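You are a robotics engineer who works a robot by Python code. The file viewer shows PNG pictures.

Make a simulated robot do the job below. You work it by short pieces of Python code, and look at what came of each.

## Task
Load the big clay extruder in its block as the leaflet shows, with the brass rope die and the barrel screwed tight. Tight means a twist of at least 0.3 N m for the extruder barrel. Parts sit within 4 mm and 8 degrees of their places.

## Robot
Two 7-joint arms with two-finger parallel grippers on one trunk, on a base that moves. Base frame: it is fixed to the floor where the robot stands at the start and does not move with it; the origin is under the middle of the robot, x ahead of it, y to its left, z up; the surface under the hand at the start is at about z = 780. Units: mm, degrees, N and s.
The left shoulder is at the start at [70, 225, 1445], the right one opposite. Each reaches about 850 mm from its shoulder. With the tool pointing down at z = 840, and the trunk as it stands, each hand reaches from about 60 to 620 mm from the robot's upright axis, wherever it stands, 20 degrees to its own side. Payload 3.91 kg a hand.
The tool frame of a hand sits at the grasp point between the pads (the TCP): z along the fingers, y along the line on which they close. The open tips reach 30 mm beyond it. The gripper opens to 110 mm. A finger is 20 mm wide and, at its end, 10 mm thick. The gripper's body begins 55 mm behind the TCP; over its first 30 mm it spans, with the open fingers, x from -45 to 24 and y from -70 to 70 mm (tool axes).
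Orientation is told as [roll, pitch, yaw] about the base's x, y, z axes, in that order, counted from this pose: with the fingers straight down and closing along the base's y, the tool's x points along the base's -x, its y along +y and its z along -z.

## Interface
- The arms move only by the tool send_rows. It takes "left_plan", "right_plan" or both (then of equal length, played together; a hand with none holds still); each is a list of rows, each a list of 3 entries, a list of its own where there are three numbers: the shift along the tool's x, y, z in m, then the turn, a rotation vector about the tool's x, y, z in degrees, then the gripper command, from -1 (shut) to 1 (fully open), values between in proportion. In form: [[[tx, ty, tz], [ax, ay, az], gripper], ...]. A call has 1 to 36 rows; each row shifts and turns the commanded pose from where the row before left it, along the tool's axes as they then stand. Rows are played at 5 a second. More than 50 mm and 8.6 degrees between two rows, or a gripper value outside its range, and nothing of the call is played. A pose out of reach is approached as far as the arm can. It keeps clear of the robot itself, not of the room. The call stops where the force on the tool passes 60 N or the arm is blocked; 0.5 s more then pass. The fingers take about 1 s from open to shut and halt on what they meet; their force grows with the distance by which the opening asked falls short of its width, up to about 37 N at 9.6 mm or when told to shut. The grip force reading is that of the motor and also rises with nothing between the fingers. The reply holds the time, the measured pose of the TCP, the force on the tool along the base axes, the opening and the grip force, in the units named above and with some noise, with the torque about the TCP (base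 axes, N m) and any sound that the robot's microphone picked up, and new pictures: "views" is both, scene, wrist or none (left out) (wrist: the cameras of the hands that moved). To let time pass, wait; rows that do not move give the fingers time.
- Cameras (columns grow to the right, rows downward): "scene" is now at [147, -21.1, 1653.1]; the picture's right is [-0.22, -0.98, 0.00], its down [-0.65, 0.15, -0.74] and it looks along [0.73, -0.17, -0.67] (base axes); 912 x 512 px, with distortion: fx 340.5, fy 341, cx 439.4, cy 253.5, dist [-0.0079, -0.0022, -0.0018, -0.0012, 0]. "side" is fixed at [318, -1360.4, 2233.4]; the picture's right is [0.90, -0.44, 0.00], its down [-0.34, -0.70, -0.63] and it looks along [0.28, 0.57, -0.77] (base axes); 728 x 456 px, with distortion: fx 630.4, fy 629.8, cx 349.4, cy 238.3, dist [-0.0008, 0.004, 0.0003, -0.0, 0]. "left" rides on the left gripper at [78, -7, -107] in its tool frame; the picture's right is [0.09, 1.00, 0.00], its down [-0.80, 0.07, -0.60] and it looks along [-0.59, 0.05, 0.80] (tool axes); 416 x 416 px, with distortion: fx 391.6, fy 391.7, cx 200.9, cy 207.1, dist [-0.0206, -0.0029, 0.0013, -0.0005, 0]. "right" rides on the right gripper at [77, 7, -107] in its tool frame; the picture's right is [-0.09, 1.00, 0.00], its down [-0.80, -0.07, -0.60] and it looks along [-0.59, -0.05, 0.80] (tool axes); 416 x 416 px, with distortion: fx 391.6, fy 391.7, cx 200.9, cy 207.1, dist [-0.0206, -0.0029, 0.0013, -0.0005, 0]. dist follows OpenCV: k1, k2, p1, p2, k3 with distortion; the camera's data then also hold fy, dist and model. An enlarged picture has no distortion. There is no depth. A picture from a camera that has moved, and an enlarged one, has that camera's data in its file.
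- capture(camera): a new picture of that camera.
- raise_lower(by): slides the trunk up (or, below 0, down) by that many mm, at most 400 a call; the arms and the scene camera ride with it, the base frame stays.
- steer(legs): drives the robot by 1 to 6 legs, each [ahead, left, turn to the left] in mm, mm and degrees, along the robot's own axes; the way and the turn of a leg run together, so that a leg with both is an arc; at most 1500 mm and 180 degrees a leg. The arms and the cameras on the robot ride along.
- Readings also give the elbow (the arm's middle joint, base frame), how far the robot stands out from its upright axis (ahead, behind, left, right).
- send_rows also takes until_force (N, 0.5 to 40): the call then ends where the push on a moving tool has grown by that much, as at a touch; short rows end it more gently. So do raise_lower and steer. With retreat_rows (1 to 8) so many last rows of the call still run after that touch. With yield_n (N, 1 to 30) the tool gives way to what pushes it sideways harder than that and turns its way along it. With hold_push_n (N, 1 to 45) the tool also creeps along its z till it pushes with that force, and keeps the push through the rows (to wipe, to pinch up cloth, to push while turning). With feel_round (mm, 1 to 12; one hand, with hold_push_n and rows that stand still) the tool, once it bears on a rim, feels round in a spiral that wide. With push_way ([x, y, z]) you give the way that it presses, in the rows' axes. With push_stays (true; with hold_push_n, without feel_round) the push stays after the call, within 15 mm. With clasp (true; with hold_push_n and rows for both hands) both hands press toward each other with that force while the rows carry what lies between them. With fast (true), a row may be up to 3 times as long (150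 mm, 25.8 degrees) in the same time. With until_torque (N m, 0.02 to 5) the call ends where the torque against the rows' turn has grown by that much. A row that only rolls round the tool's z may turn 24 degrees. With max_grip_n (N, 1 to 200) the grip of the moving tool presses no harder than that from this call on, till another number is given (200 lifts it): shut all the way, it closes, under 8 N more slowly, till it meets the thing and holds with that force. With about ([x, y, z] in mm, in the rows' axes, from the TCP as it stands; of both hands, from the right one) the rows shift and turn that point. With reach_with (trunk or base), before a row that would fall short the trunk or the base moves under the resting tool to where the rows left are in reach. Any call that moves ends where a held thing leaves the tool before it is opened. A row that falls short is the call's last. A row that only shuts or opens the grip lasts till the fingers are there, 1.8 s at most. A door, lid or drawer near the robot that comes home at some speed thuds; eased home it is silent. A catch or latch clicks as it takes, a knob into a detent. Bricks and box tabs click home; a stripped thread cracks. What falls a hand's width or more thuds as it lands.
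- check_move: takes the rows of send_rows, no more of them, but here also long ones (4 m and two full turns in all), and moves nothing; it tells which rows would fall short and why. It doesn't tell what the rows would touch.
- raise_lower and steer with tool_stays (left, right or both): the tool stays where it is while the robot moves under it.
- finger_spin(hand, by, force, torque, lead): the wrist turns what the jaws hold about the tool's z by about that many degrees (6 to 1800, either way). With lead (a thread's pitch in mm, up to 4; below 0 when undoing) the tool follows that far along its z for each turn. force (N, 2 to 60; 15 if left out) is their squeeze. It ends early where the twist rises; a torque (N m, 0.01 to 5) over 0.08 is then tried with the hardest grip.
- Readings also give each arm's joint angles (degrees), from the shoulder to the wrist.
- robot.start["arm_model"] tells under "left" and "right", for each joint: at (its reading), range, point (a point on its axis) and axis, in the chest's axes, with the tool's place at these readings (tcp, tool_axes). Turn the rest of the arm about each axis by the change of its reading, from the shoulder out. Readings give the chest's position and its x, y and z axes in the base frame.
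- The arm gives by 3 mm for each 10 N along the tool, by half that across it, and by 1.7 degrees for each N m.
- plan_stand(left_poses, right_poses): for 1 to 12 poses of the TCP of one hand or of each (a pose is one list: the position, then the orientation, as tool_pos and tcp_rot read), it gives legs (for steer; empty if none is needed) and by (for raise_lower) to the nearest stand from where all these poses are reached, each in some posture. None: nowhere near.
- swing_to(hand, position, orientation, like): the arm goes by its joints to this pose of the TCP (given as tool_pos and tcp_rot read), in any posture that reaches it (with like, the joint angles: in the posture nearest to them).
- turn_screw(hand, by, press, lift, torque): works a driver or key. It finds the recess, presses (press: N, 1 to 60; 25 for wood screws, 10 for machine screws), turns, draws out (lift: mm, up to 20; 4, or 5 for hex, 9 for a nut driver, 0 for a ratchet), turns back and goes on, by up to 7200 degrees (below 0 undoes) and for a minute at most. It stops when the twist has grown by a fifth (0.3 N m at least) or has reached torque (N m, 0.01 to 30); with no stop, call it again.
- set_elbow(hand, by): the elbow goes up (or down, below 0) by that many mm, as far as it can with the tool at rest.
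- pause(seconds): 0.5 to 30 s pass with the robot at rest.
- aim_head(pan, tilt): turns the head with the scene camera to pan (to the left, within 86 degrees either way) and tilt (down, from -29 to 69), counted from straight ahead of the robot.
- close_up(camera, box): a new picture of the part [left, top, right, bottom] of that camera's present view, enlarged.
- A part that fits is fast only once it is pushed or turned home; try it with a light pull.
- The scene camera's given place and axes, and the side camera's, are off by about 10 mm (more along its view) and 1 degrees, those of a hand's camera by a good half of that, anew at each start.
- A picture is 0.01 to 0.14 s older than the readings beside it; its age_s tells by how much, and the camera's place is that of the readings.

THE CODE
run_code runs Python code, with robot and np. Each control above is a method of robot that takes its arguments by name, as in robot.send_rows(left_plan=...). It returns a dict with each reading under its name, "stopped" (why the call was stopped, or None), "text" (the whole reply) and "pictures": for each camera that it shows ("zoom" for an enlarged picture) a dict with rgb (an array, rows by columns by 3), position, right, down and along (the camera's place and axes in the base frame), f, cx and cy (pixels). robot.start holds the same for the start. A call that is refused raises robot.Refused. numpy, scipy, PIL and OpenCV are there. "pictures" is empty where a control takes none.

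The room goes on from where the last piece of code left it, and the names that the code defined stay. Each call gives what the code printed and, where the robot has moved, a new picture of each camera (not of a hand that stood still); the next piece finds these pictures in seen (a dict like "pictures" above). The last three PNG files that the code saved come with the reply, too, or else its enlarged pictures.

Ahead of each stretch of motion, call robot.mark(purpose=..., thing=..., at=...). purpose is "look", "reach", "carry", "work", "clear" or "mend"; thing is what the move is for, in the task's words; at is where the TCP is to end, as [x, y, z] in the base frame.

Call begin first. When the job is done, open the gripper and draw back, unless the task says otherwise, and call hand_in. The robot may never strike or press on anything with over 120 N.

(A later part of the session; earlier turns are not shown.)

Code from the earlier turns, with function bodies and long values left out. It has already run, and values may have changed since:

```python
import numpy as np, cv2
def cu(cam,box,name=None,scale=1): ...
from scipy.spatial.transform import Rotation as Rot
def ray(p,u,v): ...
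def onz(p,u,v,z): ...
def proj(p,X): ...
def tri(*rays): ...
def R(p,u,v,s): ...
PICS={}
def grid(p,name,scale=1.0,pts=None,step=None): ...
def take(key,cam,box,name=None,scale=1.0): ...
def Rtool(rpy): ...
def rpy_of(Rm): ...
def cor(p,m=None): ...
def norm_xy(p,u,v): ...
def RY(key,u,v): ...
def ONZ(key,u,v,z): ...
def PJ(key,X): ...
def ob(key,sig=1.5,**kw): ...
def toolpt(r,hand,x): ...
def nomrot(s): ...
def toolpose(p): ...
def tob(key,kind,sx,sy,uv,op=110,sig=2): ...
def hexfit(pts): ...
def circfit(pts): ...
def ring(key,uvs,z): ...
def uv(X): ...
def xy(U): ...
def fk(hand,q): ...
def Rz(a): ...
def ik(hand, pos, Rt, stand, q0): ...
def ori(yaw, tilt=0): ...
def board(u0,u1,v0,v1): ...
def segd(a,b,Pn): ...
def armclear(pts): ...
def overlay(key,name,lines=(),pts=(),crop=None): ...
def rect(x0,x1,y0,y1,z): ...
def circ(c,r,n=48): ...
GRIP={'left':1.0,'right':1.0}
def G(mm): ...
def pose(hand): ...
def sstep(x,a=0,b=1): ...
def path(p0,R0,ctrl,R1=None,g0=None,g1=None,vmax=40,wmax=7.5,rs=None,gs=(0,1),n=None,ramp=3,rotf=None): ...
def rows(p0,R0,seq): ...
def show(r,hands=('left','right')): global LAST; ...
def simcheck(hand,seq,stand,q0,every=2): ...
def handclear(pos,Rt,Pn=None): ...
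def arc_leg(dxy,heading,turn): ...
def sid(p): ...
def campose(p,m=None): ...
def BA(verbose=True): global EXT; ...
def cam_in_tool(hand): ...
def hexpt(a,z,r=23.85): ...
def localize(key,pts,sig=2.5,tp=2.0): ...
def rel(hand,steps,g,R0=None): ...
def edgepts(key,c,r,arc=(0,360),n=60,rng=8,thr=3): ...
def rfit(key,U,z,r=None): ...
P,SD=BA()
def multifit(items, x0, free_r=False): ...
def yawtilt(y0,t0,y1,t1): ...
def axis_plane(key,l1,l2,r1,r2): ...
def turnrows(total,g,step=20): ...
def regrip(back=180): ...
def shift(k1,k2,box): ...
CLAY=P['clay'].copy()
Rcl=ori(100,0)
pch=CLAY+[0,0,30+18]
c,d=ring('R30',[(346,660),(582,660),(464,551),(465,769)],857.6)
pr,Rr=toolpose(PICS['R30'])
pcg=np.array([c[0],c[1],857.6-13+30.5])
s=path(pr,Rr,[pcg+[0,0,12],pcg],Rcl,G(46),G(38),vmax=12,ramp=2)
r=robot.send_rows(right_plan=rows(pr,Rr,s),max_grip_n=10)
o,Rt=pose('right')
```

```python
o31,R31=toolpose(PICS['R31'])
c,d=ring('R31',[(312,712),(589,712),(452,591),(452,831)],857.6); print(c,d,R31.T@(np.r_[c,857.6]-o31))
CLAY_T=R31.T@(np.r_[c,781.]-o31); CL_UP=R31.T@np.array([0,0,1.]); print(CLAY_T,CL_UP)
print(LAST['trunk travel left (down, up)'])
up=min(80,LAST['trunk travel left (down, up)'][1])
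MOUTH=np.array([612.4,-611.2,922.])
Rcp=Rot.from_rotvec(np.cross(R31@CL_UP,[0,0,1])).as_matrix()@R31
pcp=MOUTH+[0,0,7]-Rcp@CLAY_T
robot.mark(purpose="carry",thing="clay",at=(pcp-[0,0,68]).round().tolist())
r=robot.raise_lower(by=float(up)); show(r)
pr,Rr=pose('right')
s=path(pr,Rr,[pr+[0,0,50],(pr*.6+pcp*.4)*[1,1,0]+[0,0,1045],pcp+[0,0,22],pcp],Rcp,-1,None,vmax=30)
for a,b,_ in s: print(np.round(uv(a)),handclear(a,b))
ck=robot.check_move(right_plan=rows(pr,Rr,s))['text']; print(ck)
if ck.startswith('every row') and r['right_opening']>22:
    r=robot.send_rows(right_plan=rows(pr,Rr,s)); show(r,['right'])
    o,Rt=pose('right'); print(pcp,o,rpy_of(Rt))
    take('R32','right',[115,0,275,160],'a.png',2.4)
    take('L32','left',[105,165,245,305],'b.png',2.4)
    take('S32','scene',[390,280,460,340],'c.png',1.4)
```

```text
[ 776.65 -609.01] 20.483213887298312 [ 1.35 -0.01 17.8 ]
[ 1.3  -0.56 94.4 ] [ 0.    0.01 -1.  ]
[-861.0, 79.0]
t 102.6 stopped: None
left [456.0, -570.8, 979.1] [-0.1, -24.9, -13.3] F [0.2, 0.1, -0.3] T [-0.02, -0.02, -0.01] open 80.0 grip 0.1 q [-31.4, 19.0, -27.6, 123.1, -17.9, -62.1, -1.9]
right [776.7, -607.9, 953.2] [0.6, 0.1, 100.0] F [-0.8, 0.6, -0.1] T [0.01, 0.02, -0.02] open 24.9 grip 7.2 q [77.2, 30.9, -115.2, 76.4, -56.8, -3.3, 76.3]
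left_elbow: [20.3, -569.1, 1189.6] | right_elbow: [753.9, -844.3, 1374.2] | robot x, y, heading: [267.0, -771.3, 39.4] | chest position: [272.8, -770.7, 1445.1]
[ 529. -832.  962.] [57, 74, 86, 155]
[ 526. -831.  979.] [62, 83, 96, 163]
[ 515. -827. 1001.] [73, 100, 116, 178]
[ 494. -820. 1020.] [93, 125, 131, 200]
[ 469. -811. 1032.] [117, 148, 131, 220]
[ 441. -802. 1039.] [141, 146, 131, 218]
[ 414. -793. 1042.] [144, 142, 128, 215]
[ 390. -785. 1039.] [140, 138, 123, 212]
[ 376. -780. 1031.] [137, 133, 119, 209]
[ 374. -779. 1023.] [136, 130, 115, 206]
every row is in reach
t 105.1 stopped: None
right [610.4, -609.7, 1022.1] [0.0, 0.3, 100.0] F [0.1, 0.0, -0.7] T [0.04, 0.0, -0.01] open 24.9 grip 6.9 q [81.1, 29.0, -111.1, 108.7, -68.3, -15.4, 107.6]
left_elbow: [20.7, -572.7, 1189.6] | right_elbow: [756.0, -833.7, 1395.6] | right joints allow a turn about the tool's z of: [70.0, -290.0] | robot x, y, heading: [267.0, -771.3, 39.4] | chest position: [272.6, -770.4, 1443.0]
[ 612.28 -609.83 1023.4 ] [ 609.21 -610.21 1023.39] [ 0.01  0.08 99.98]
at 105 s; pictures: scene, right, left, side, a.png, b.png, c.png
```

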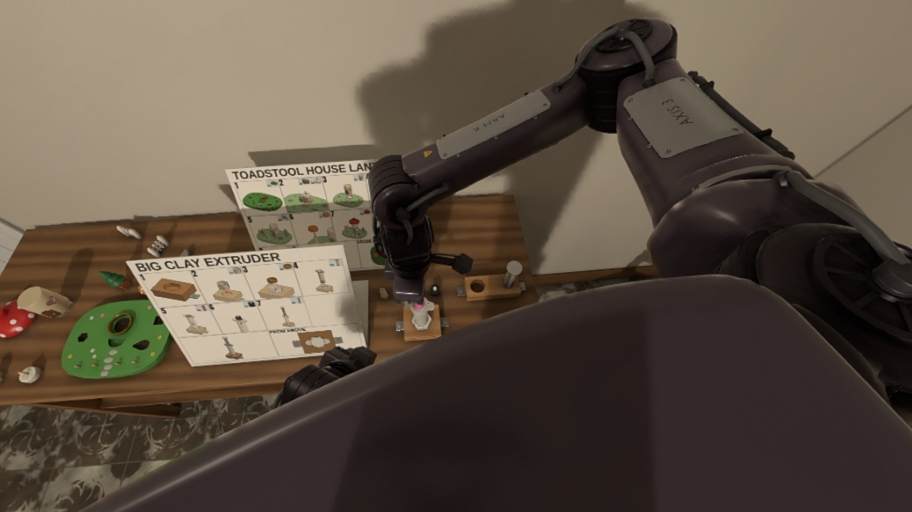

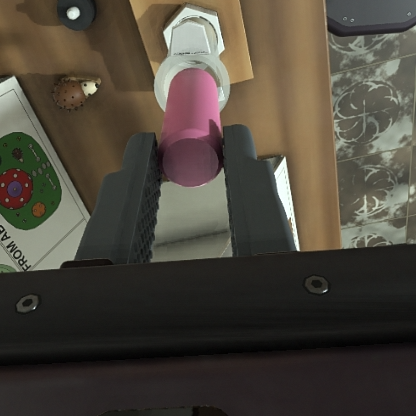

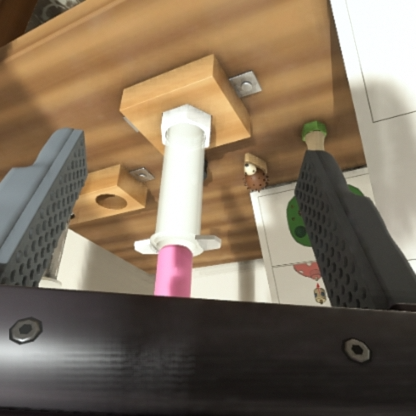

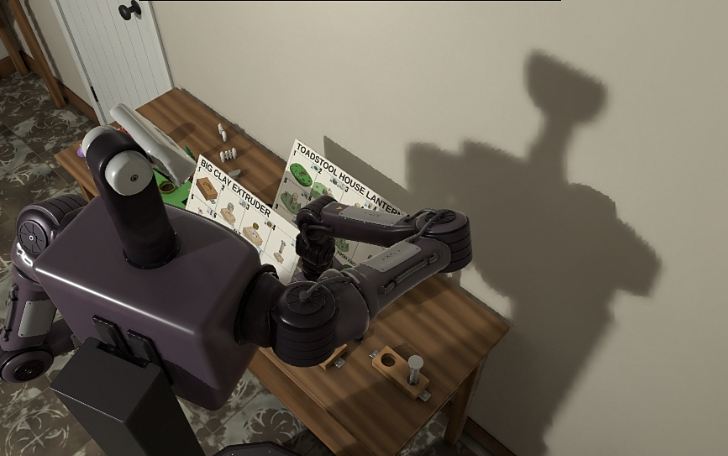

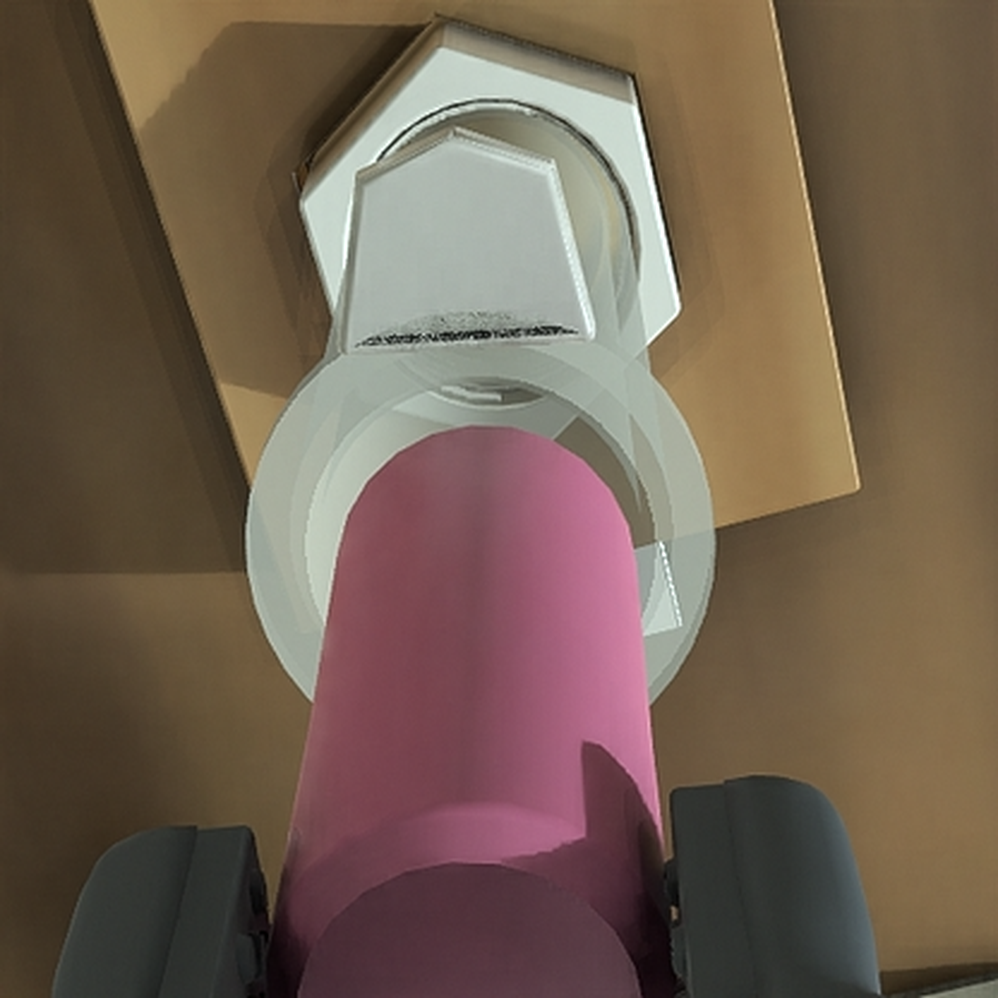

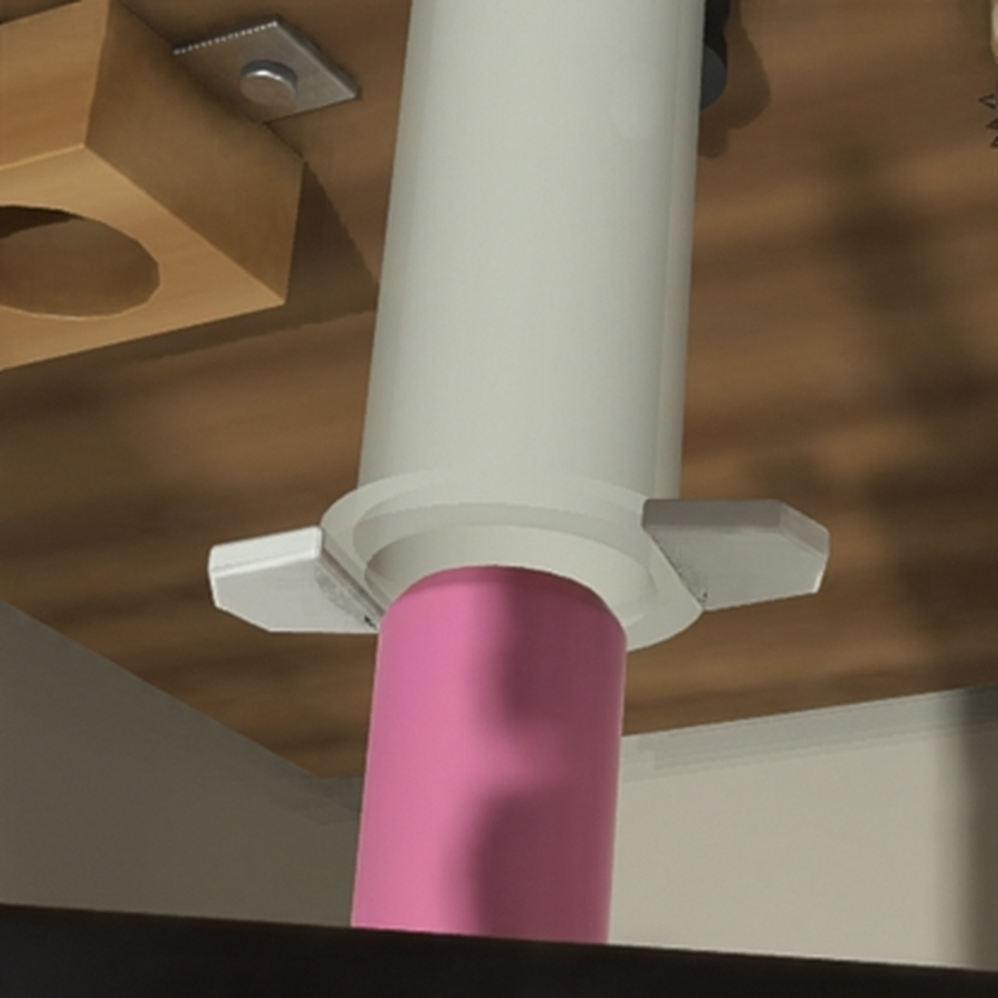

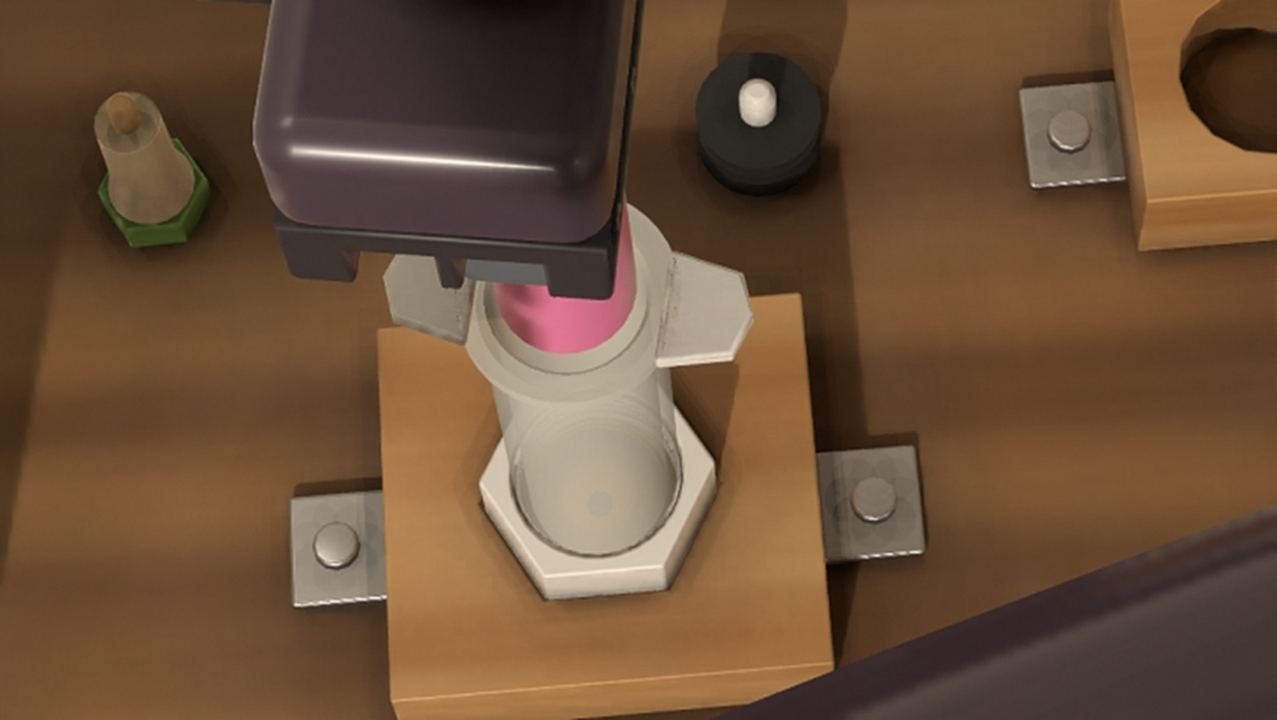

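```python
def off(o,n,z,xy0): return n@(np.r_[xy0,z]-o)
oB,nB,hB=axis_plane('L32',(411,0),(359,485),(703,20),(681,495)); oC,nC,hC=axis_plane('L32',(378,635),(352,925),(627,640),(608,940))
print('left: n',nB,nC,'barrel',off(oB,nB,922,MOUTH[:2]),'clay',off(oC,nC,930,MOUTH[:2]))
Um=np.array([(307,545),(340,437),(400,395),(480,378),(560,395),(625,450),(655,535)])
for z in(920,922,924): print(z,rfit('R32',Um,z))
cm=rfit('R32',Um,922)[0]
oD,nD,hD=axis_plane('R32',(340,540),(290,830),(634,540),(665,860)); print('right: n',nD,'clay',off(oD,nD,930,cm))
d1=off(oB,nB,922,MOUTH[:2])-off(oC,nC,930,MOUTH[:2]); d2=-off(oD,nD,930,cm)
dd=np.linalg.solve(np.array([nC[:2],nD[:2]]),[d1,d2]); print('clay - mouth',dd)
o,Rt=toolpose(PICS['R32']); print(o+Rt@CLAY_T,cm)
```

```text
left: n [-0.23 -0.97  0.  ] [-0.23 -0.97  0.  ] barrel -2.8953385841828614 clay -3.5412494809452824
920 (array([ 609.76, -609.24]), np.float64(30.966548961321227), 0.040224583991806284, 7)
922 (array([ 609.78, -609.95]), np.float64(30.673910679780146), 0.03988590485766075, 7)
924 (array([ 609.81, -610.66]), np.float64(30.381270805070077), 0.03954373182642357, 7)
right: n [ 1.    0.04 -0.  ] clay 0.5144066843074437
clay - mouth [-0.5  -0.55]
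[ 610.   -611.52  928.99] [ 609.78 -609.95]
at 105 s; pictures: none, as the robot has not moved
```

```python
r=robot.send_rows(right_plan=rel('right',[[.4,.6,-3]]+[[0,0,-5]]*12+[[0,0,-3]],-1),until_force=3); show(r,['right'])
take('L33','left',[105,165,245,305],'b.png',2.4)
```

```text
t 108.4 stopped: None
right [611.6, -611.6, 957.0] [0.0, 0.3, 100.0] F [-0.5, 0.5, -0.1] T [0.01, -0.02, -0.02] open 24.9 grip 7.2 q [73.7, 26.4, -114.4, 99.3, -60.8, -19.4, 100.5]
left_elbow: [20.7, -572.7, 1189.6] | right_elbow: [743.4, -823.4, 1360.7] | right joints allow a turn about the tool's z of: [80.0, -290.0] | robot x, y, heading: [267.0, -771.3, 39.4] | chest position: [272.5, -770.5, 1443.0]
at 108 s; pictures: scene, right, side, b.png
```

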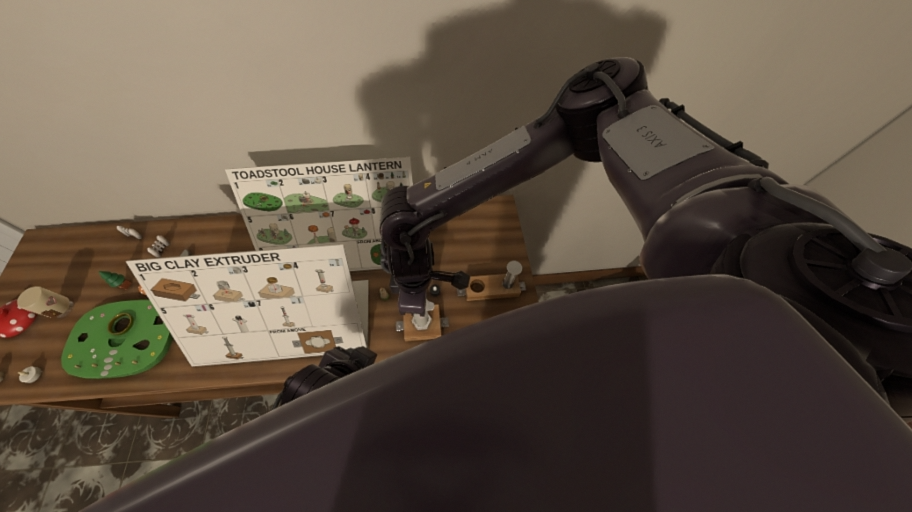

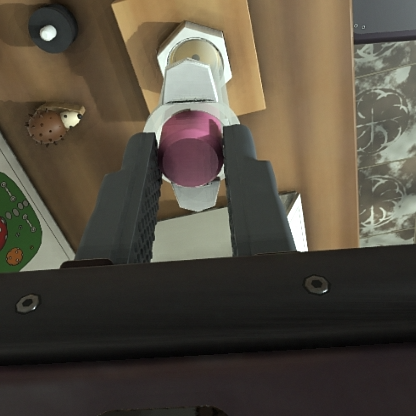

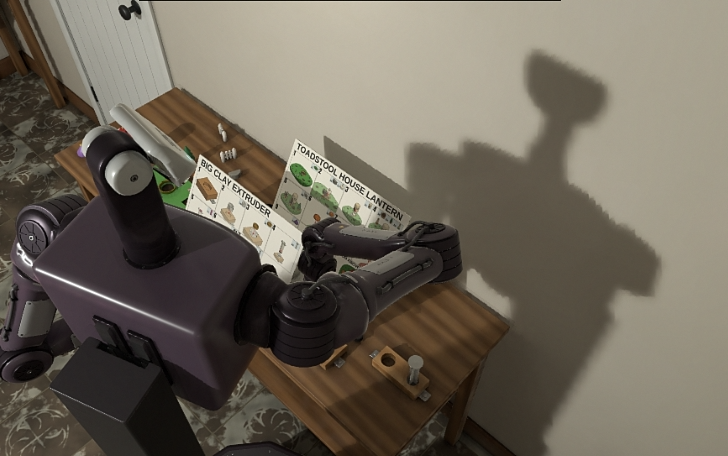

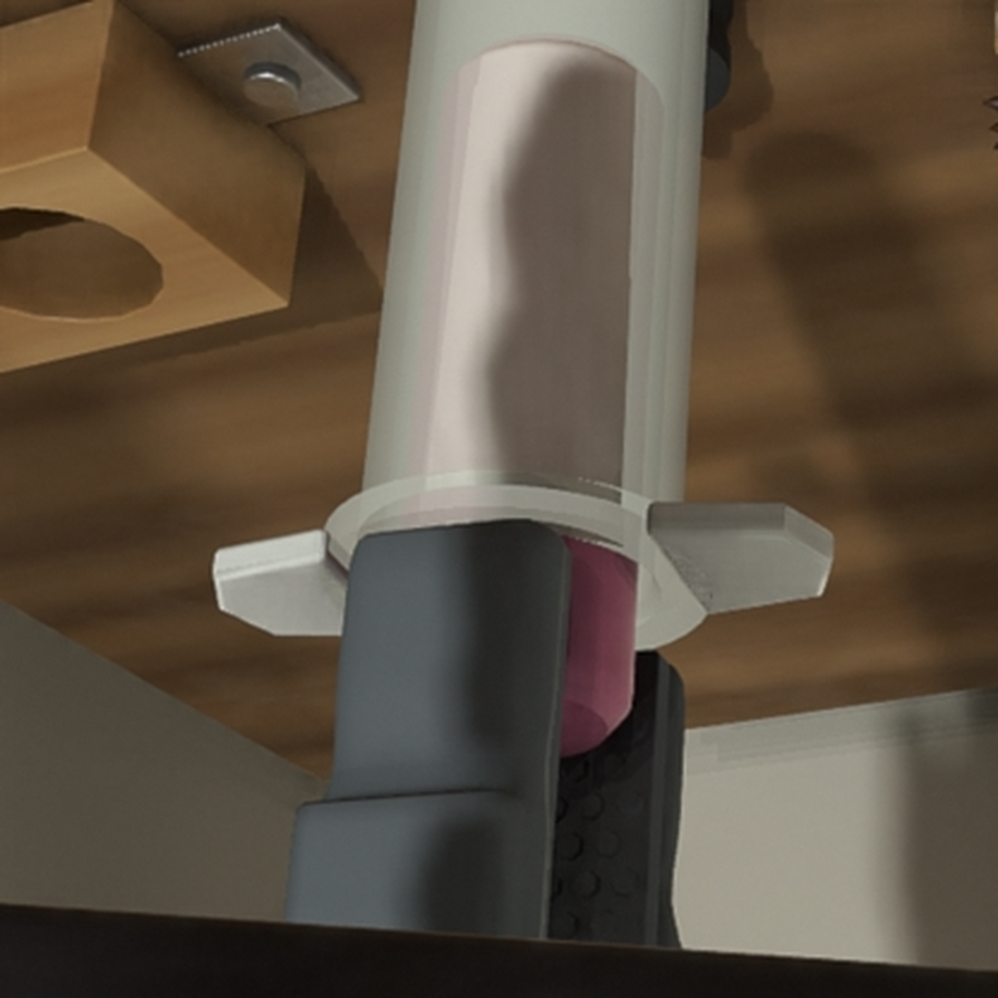

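```python
robot.mark(purpose="clear",thing="clay",at=[612,-611,970])
r=robot.send_rows(right_plan=[[[0,0,0],[0,0,0],G(34)]]); show(r,['right']); GRIP['right']=G(34)
take('L34','left',[80,90,290,300],'b.png',2.4)
take('R34','right',[15,0,95,70],'a.png',2.4)
take('R34b','right',[115,50,275,210],'c.png',2.4)
th=np.linspace(0,2*np.pi,24); 
BARP=np.r_[[MOUTH*[1,1,0]+[17*np.cos(t),17*np.sin(t),z] for t in th for z in np.arange(820,923,6)],[MOUTH+Rz(98)@np.array([x,y,dz]) for x in np.arange(-34,35,4) for y in(-11,0,11) for dz in(-3,2)]]
for yaw in(100,120,130,140,150,160,174):
    print(yaw,handclear(np.array([705.7,-620.2,828]),ori(yaw),BARP),handclear(np.array([705.7,-620.2,828]),ori(yaw)))
```

```text
t 109.2 stopped: None
right [611.3, -611.1, 957.3] [0.0, 0.3, 100.0] F [0.4, 0.0, -0.3] T [-0.01, 0.01, 0.02] open 33.5 grip 0.0 q [73.7, 26.3, -114.4, 99.2, -60.9, -19.3, 100.5]
left_mean force: [-0.17, 0.02, -0.13] | left_elbow: [20.7, -572.7, 1189.6] | right_mean force: [-0.02, -0.08, -0.4] | right_elbow: [745.3, -825.6, 1355.1] | right joints allow a turn about the tool's z of: [80.0, -290.0] | robot x, y, heading: [267.0, -771.3, 39.4] | chest position: [272.4, -770.4, 1443.0]
100 [8, 3, 23, 55] [45, 65, 82, 145]
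120 [28, 8, 10, 73] [29, 68, 93, 129]
130 [40, 10, 7, 82] [29, 68, 93, 122]
140 [50, 20, 10, 91] [28, 65, 90, 115]
150 [58, 30, 10, 99] [31, 65, 84, 107]
160 [64, 40, 15, 106] [37, 68, 79, 95]
174 [67, 49, 25, 115] [49, 78, 79, 73]
at 109 s; pictures: scene, right, side, b.png, a.png, c.png
```

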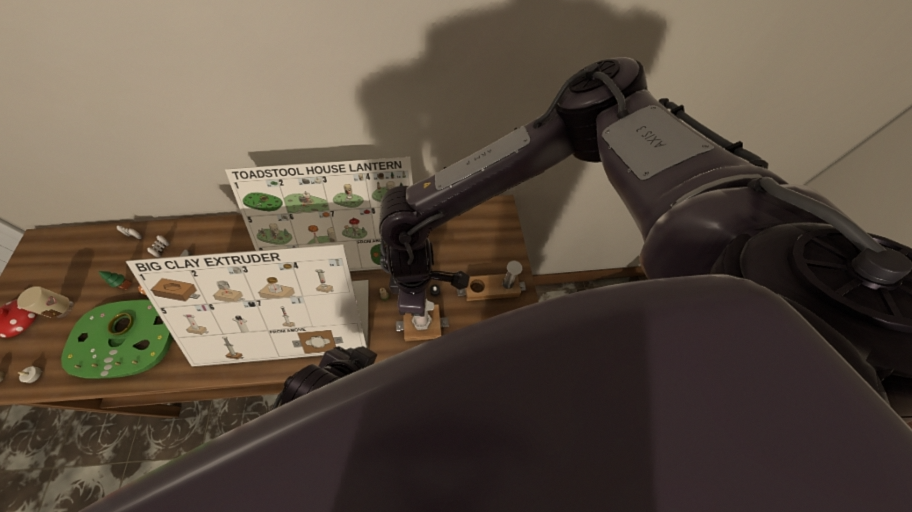

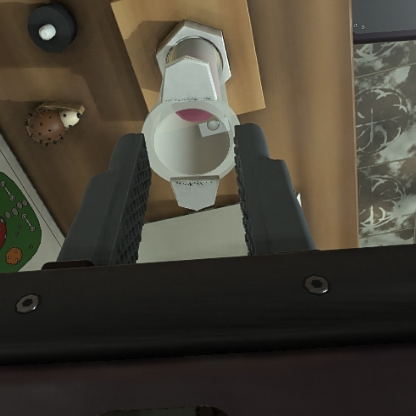

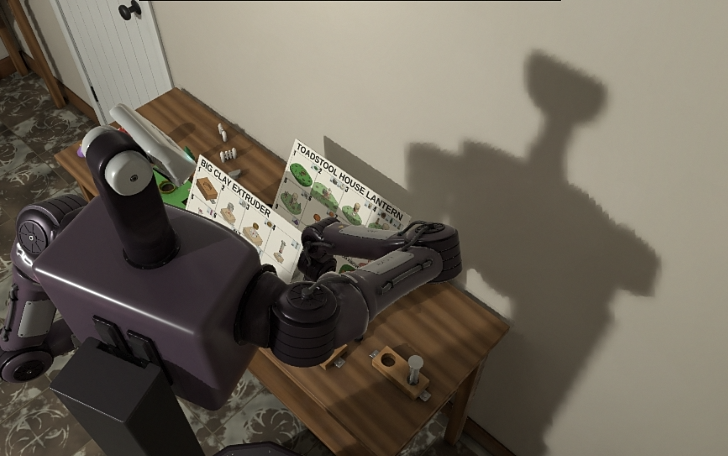

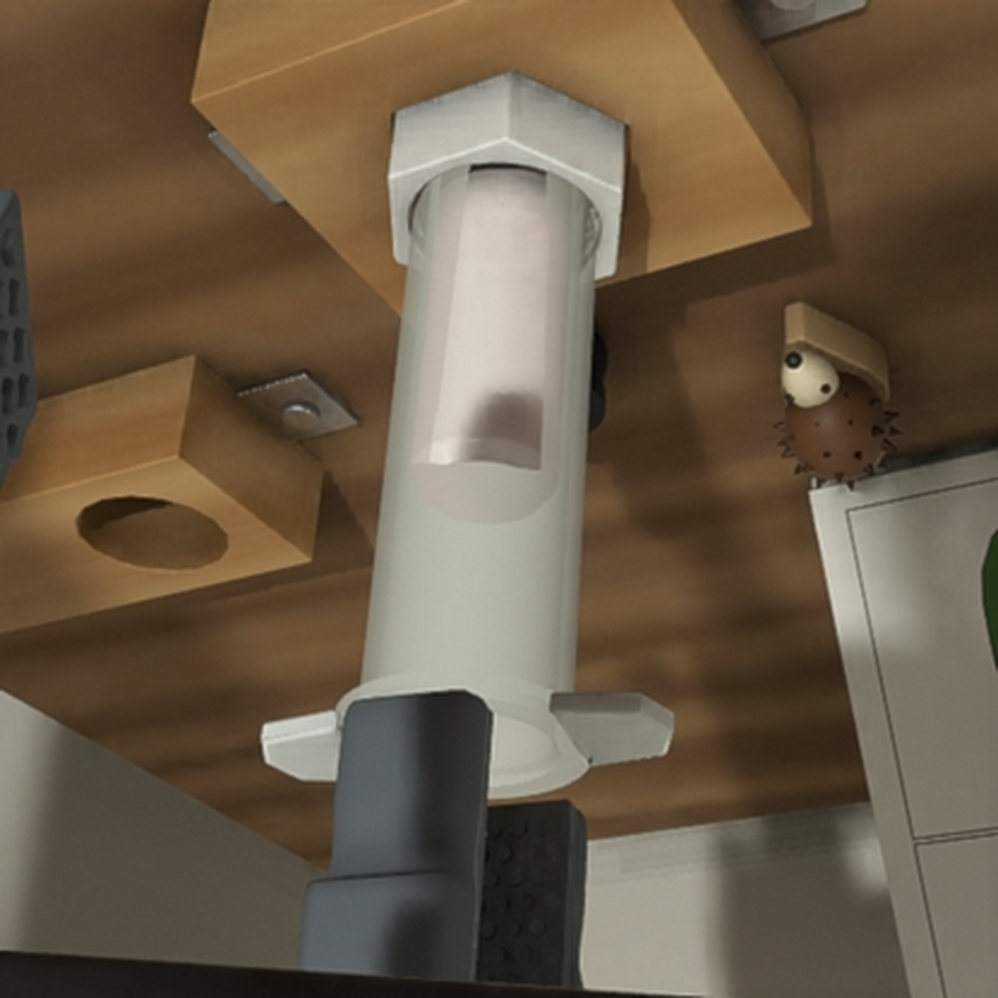

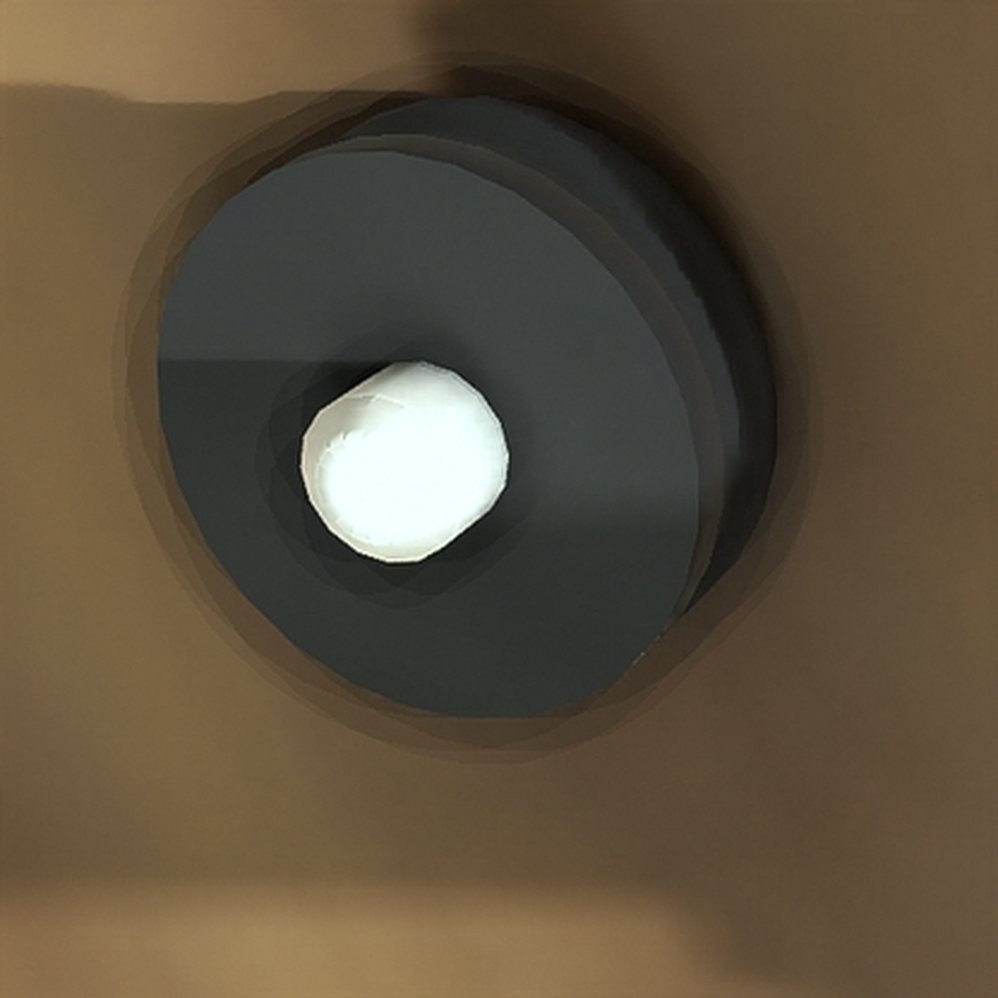

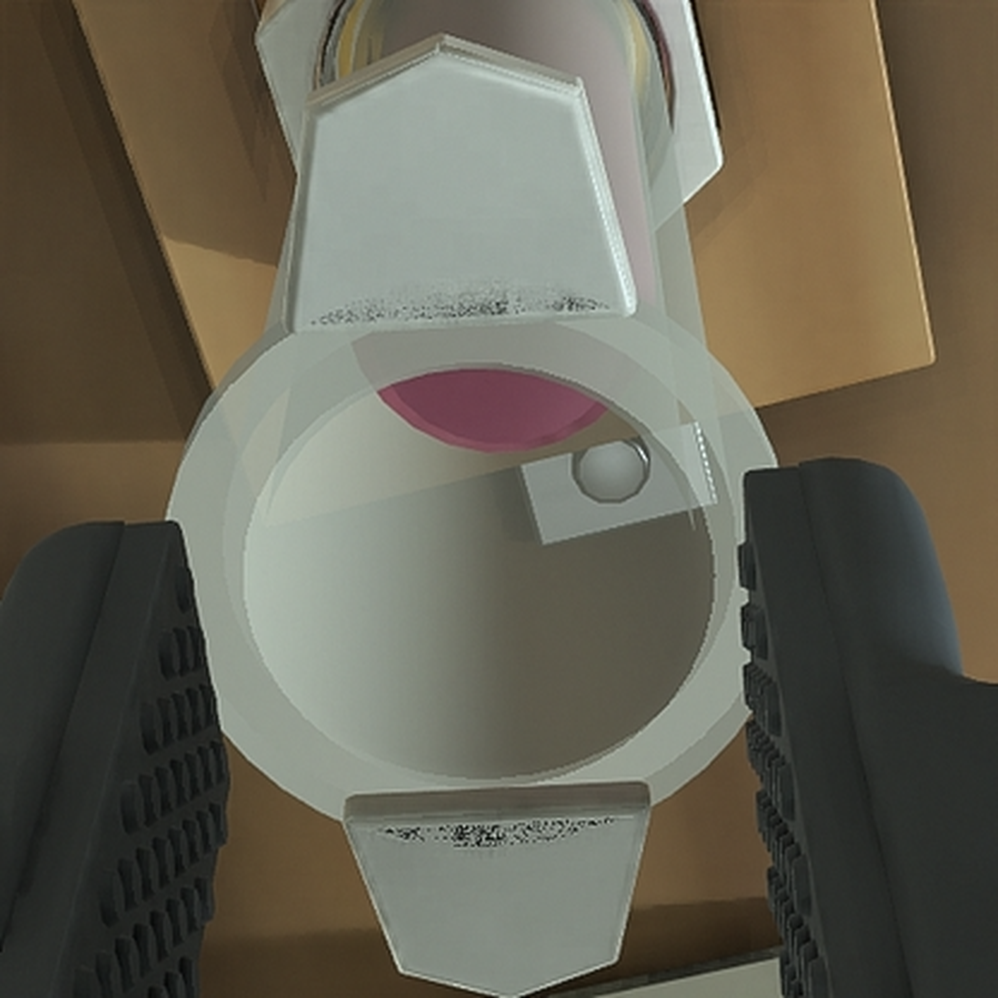

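```python
localize('L34',[('p170',(513,70)),('p110',(629,125)),('p230',(393,113)),('b2',(191,100)),('b4',(813,225)),('b1',(400,317))][:5],sig=2)
for z in(876,878,880,882,884): print(z,ONZ('L34',488,523,z),ONZ('L34',484,461,z))
for z in(795,797,799):
    print(z,ring('R34',[(158,360),(210,218),(370,152),(560,225),(697,470),(640,655),(480,716),(250,600)],z),'stud',ring('R34',[(420,361),(475,385),(509,455),(497,500)],z))
print('foot',ring('R34',[(400,105),(480,96),(620,155),(740,290),(776,420),(755,535)],781))
PIS=P['pist'].copy(); print(PIS)
Rp=ori(174,0); pph=np.array([PIS[0],PIS[1],808+30+14])
pr,Rr=pose('right')
s=path(pr,Rr,[pr+[0,0,22],(pr*.3+pph*.7)*[1,1,0]+[0,0,988],pph*[1,1,0]+[3,0,965],pph+[0,0,50],pph],Rp,G(34),G(24),vmax=30,rotf=yawtilt(100,0,174,0),rs=(0.0,.68),wmax=8.2)
for a,b,_ in s: print(np.round(uv(a)),round(rpy_of(b)[2]),handclear(a,b),handclear(a,b,BARP))
print(robot.check_move(right_plan=rows(pr,Rr,s))['text'])
```

```text
L34 shot [ 0.03  0.03 -0.02  1.82 -0.87 -0.42] res [ 0.43  0.13  1.9   0.66 -1.21 -0.29 -0.16  0.55 -0.68 -1.29]
876 [ 624.38 -613.8   876.  ] [ 604.14 -610.57  876.  ]
878 [ 620.97 -613.01  878.  ] [ 600.99 -609.82  878.  ]
880 [ 617.57 -612.22  880.  ] [ 597.83 -609.06  880.  ]
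882 [ 614.16 -611.43  882.  ] [ 594.68 -608.31  882.  ]
884 [ 610.75 -610.63  884.  ] [ 591.52 -607.56  884.  ]
795 (array([ 704.67, -619.44]), np.float64(27.483062776308)) stud (array([ 704.51, -619.51]), np.float64(7.8414494412262075))
797 (array([ 703.99, -619.92]), np.float64(27.279175051117342)) stud (array([ 703.83, -619.99]), np.float64(7.783276329390285))
799 (array([ 703.31, -620.39]), np.float64(27.07528732584719)) stud (array([ 703.15, -620.46]), np.float64(7.725103217183156))
foot (array([ 704.43, -619.5 ]), np.float64(28.112594094121675))
[ 705.82 -620.48  807.59]
[ 373. -779.  965.] 101 [130, 122, 100, 193] [11, 96, 111, 126]
[ 383. -784.  975.] 105 [134, 122, 100, 194] [21, 106, 121, 136]
[ 395. -790.  980.] 111 [135, 119, 99, 193] [26, 111, 126, 141]
[ 406. -795.  982.] 119 [132, 116, 98, 191] [28, 113, 128, 145]
[ 416. -800.  982.] 127 [128, 112, 98, 189] [28, 113, 128, 148]
[ 426. -805.  981.] 135 [125, 110, 98, 188] [27, 112, 127, 152]
[ 435. -809.  979.] 143 [121, 108, 100, 186] [30, 110, 125, 156]
[ 444. -813.  975.] 151 [115, 107, 103, 170] [38, 107, 121, 159]
[ 451. -817.  966.] 158 [110, 105, 106, 151] [48, 102, 112, 160]
[ 456. -819.  953.] 166 [106, 104, 109, 133] [57, 93, 100, 156]
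[ 458. -820.  930.] 174 [98, 105, 112, 113] [64, 78, 80, 146]
[ 458. -821.  901.] 174 [85, 107, 112, 100] [65, 59, 53, 131]
[ 458. -821.  877.] 174 [73, 102, 102, 90] [65, 50, 34, 121]
[ 458. -821.  860.] 174 [64, 94, 95, 84] [65, 49, 26, 117]
[ 458. -821.  852.] 174 [61, 90, 90, 81] [66, 49, 25, 116]
every row is in reach
at 109 s; pictures: scene, side
```

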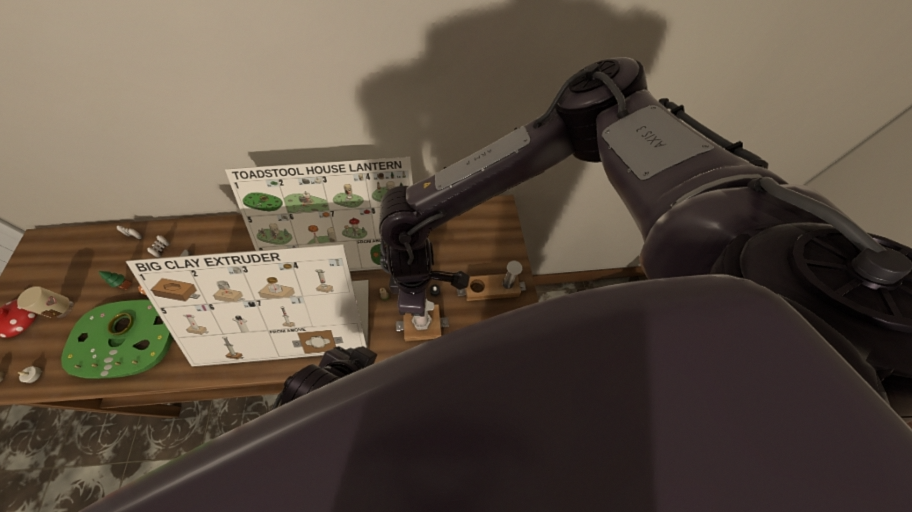

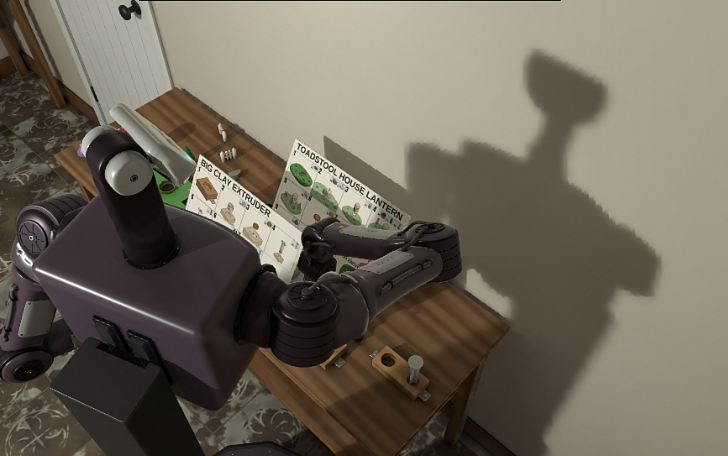

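```python
robot.mark(purpose="reach",thing="piston",at=[705,-620,828])
r=robot.send_rows(right_plan=rows(pr,Rr,s)); show(r,['right']); GRIP['right']=G(24)
o,Rt=pose('right'); print(pph,o,rpy_of(Rt))
take('R35','right',[120,50,270,200],'a.png',2.4)
take('S35','scene',[400,260,470,330],'b.png',1.4)
```

```text
t 112.6 stopped: None
right [705.4, -619.7, 851.6] [0.2, -0.2, 173.9] F [-0.1, 0.7, -0.8] T [0.04, -0.01, -0.01] open 25.7 grip 0.1 q [68.2, 22.4, -125.6, 72.1, -42.8, -7.1, 8.6]
left_elbow: [21.8, -569.0, 1191.5] | right_elbow: [729.3, -816.4, 1325.8] | right joints allow a turn about the tool's z of: [330.0, -190.0] | robot x, y, heading: [267.0, -771.3, 39.4] | chest position: [272.8, -770.1, 1444.1]
[ 705.82 -620.48  852.  ] [ 706.16 -620.59  851.21] [  0.15  -0.32 173.94]
at 113 s; pictures: scene, right, side, a.png, b.png
```

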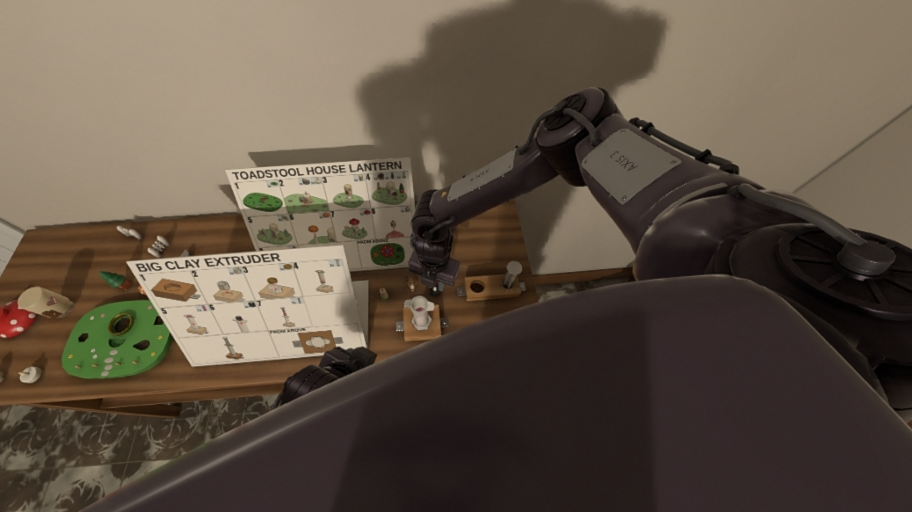

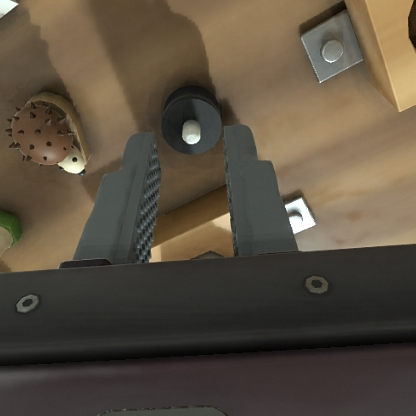

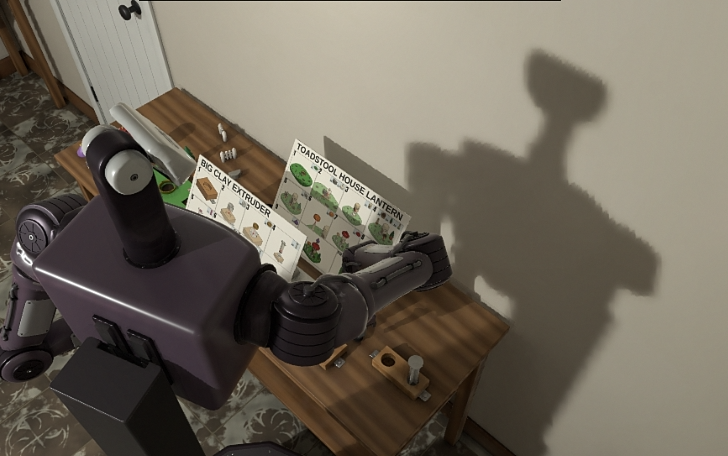

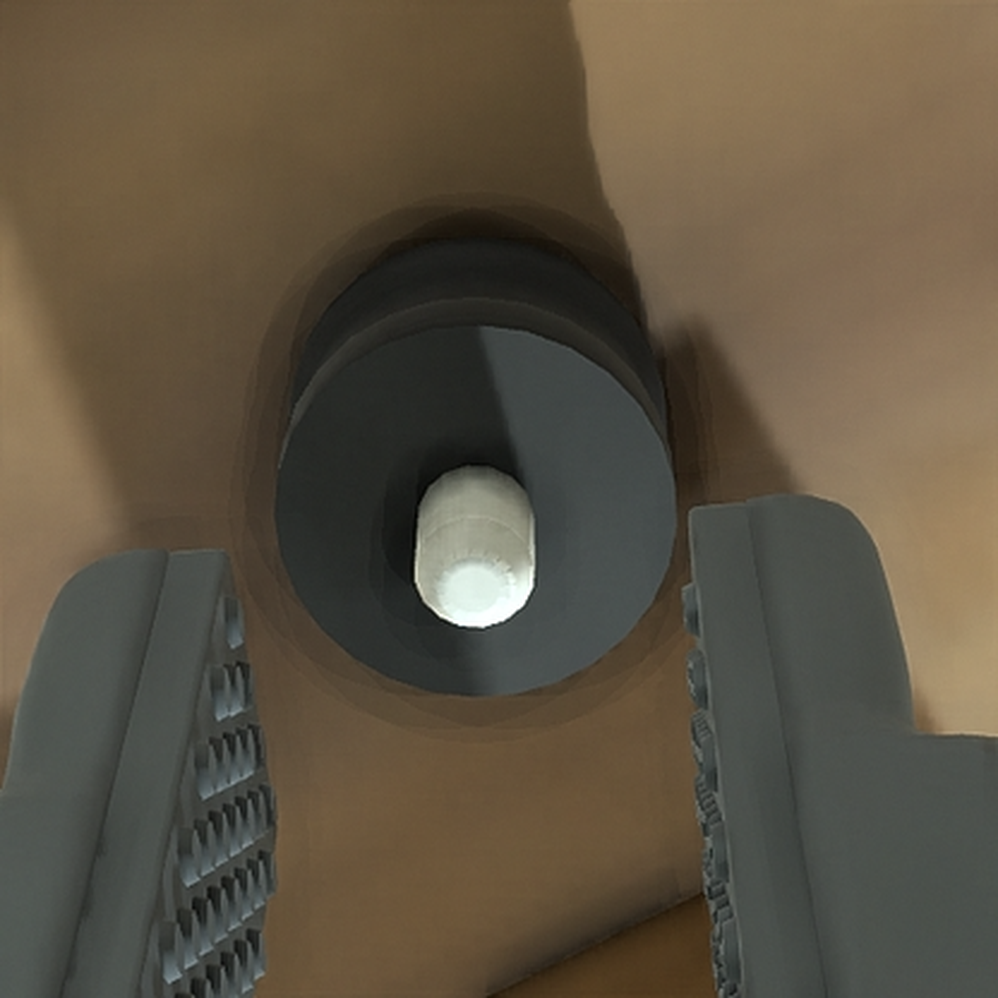

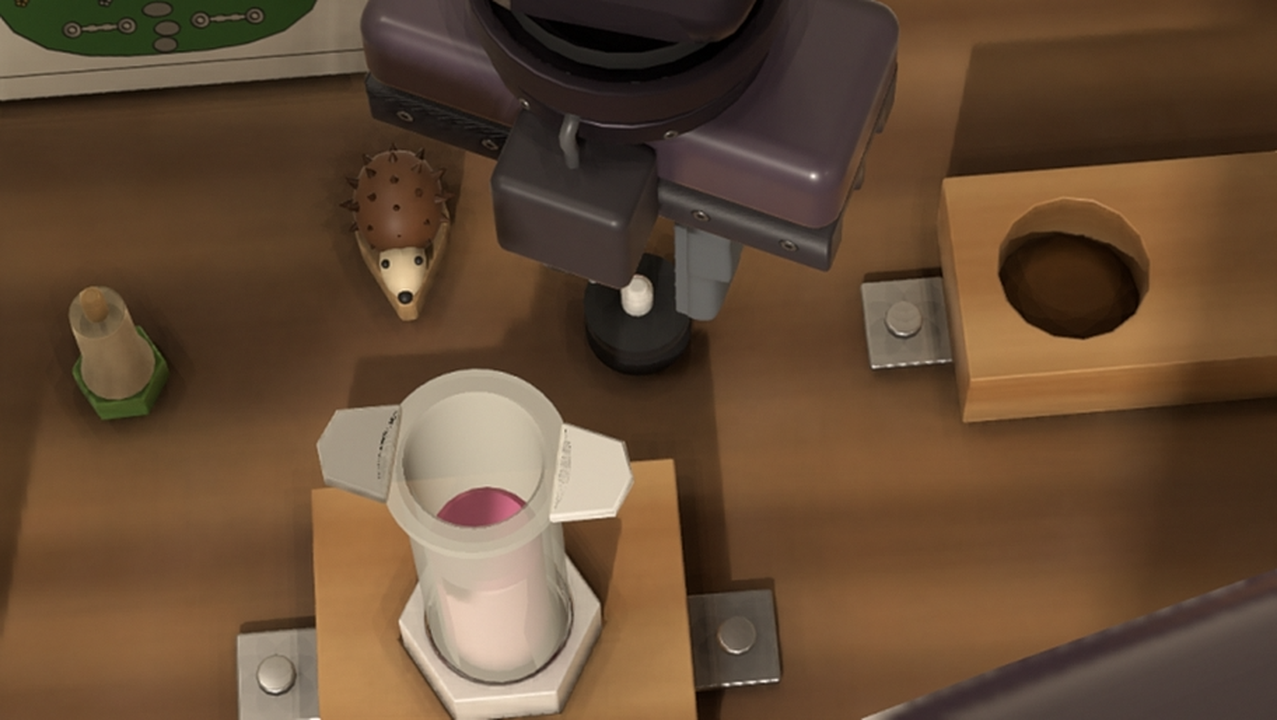

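```python
Up=np.array([(277,510),(300,420),(380,345),(475,325),(570,346),(650,415),(677,510),(650,605),(570,675),(480,696),(385,676),(305,610)])
for z in(793,795,797):
    c,d,e,n=rfit('R35',Up,z)
    def zat(q,off):
        o,dd=RY('R35',*q); nn=-dd[:2]/np.linalg.norm(dd[:2]); t=((c+nn*off-o[:2])@dd[:2])/(dd[:2]@dd[:2]); return round((o+t*dd)[2],1)
    print(z,c,d,'foot',zat((475,237),d/2),'stud top',zat((475,588),0),'shoulder',zat((475,518),3.95),'stud d',np.linalg.norm(ONZ('R35',415,560,z+7)-ONZ('R35',536,560,z+7)))
c2,d2=ring('sd1',[(794,237),(921,237),(858,176),(858,290)],795); print(c2,d2,rfit('sd1',edgepts('sd1',[*c2,795],d2/2,arc=(-20,160),rng=4),795))
```

```text
793 [ 702.6  -619.74] 27.856137414009076 foot 776.5 stud top 803.5 shoulder 801.3 stud d 8.1107676483095
795 [ 703.52 -619.96] 27.51992110539094 foot 778.7 stud top 805.4 shoulder 803.3 stud d 8.008506908343195
797 [ 704.44 -620.18] 27.18370146940918 foot 780.9 stud top 807.2 shoulder 805.3 stud d 7.906246168376868
[ 706.04 -619.47] 27.751105018201564 (array([ 706.34, -619.12]), np.float64(27.521065818844278), 0.038151168893351795, 60)
at 113 s; pictures: none, as the robot has not moved
```

```python
pr,Rr=toolpose(PICS['R35'])
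ppg=np.array([704.3,-620.15,829.6])
s=path(pr,Rr,[ppg+[0,0,8],ppg],Rp,G(24),G(18),vmax=9,ramp=2); s.append((ppg,Rp,-1))
r=robot.send_rows(right_plan=rows(pr,Rr,s),max_grip_n=15); show(r,['right']); GRIP['right']=-1
o,Rt=pose('right'); print(ppg,o,rpy_of(Rt))
take('R36','right',[120,70,270,220],'a.png',2.4)
take('S36','scene',[400,260,470,330],'b.png',1.4)
```

```text
t 114.9 stopped: None
right [705.4, -619.9, 831.6] [0.2, 0.2, 174.3] F [0.4, -0.5, -0.2] T [-0.05, 0.0, -0.01] open 6.8 grip 29.1 q [64.3, 20.5, -124.3, 67.1, -41.6, -7.8, 6.1]
left_elbow: [19.7, -571.0, 1192.8] | right_elbow: [720.7, -810.3, 1309.2] | right joints allow a turn about the tool's z of: [320.0, -190.0] | robot x, y, heading: [267.0, -771.3, 39.4] | chest position: [272.5, -770.6, 1443.1]
[ 704.3  -620.15  829.6 ] [ 703.54 -619.23  829.8 ] [  0.06   0.14 174.25]
at 115 s; pictures: scene, right, side, a.png, b.png
```

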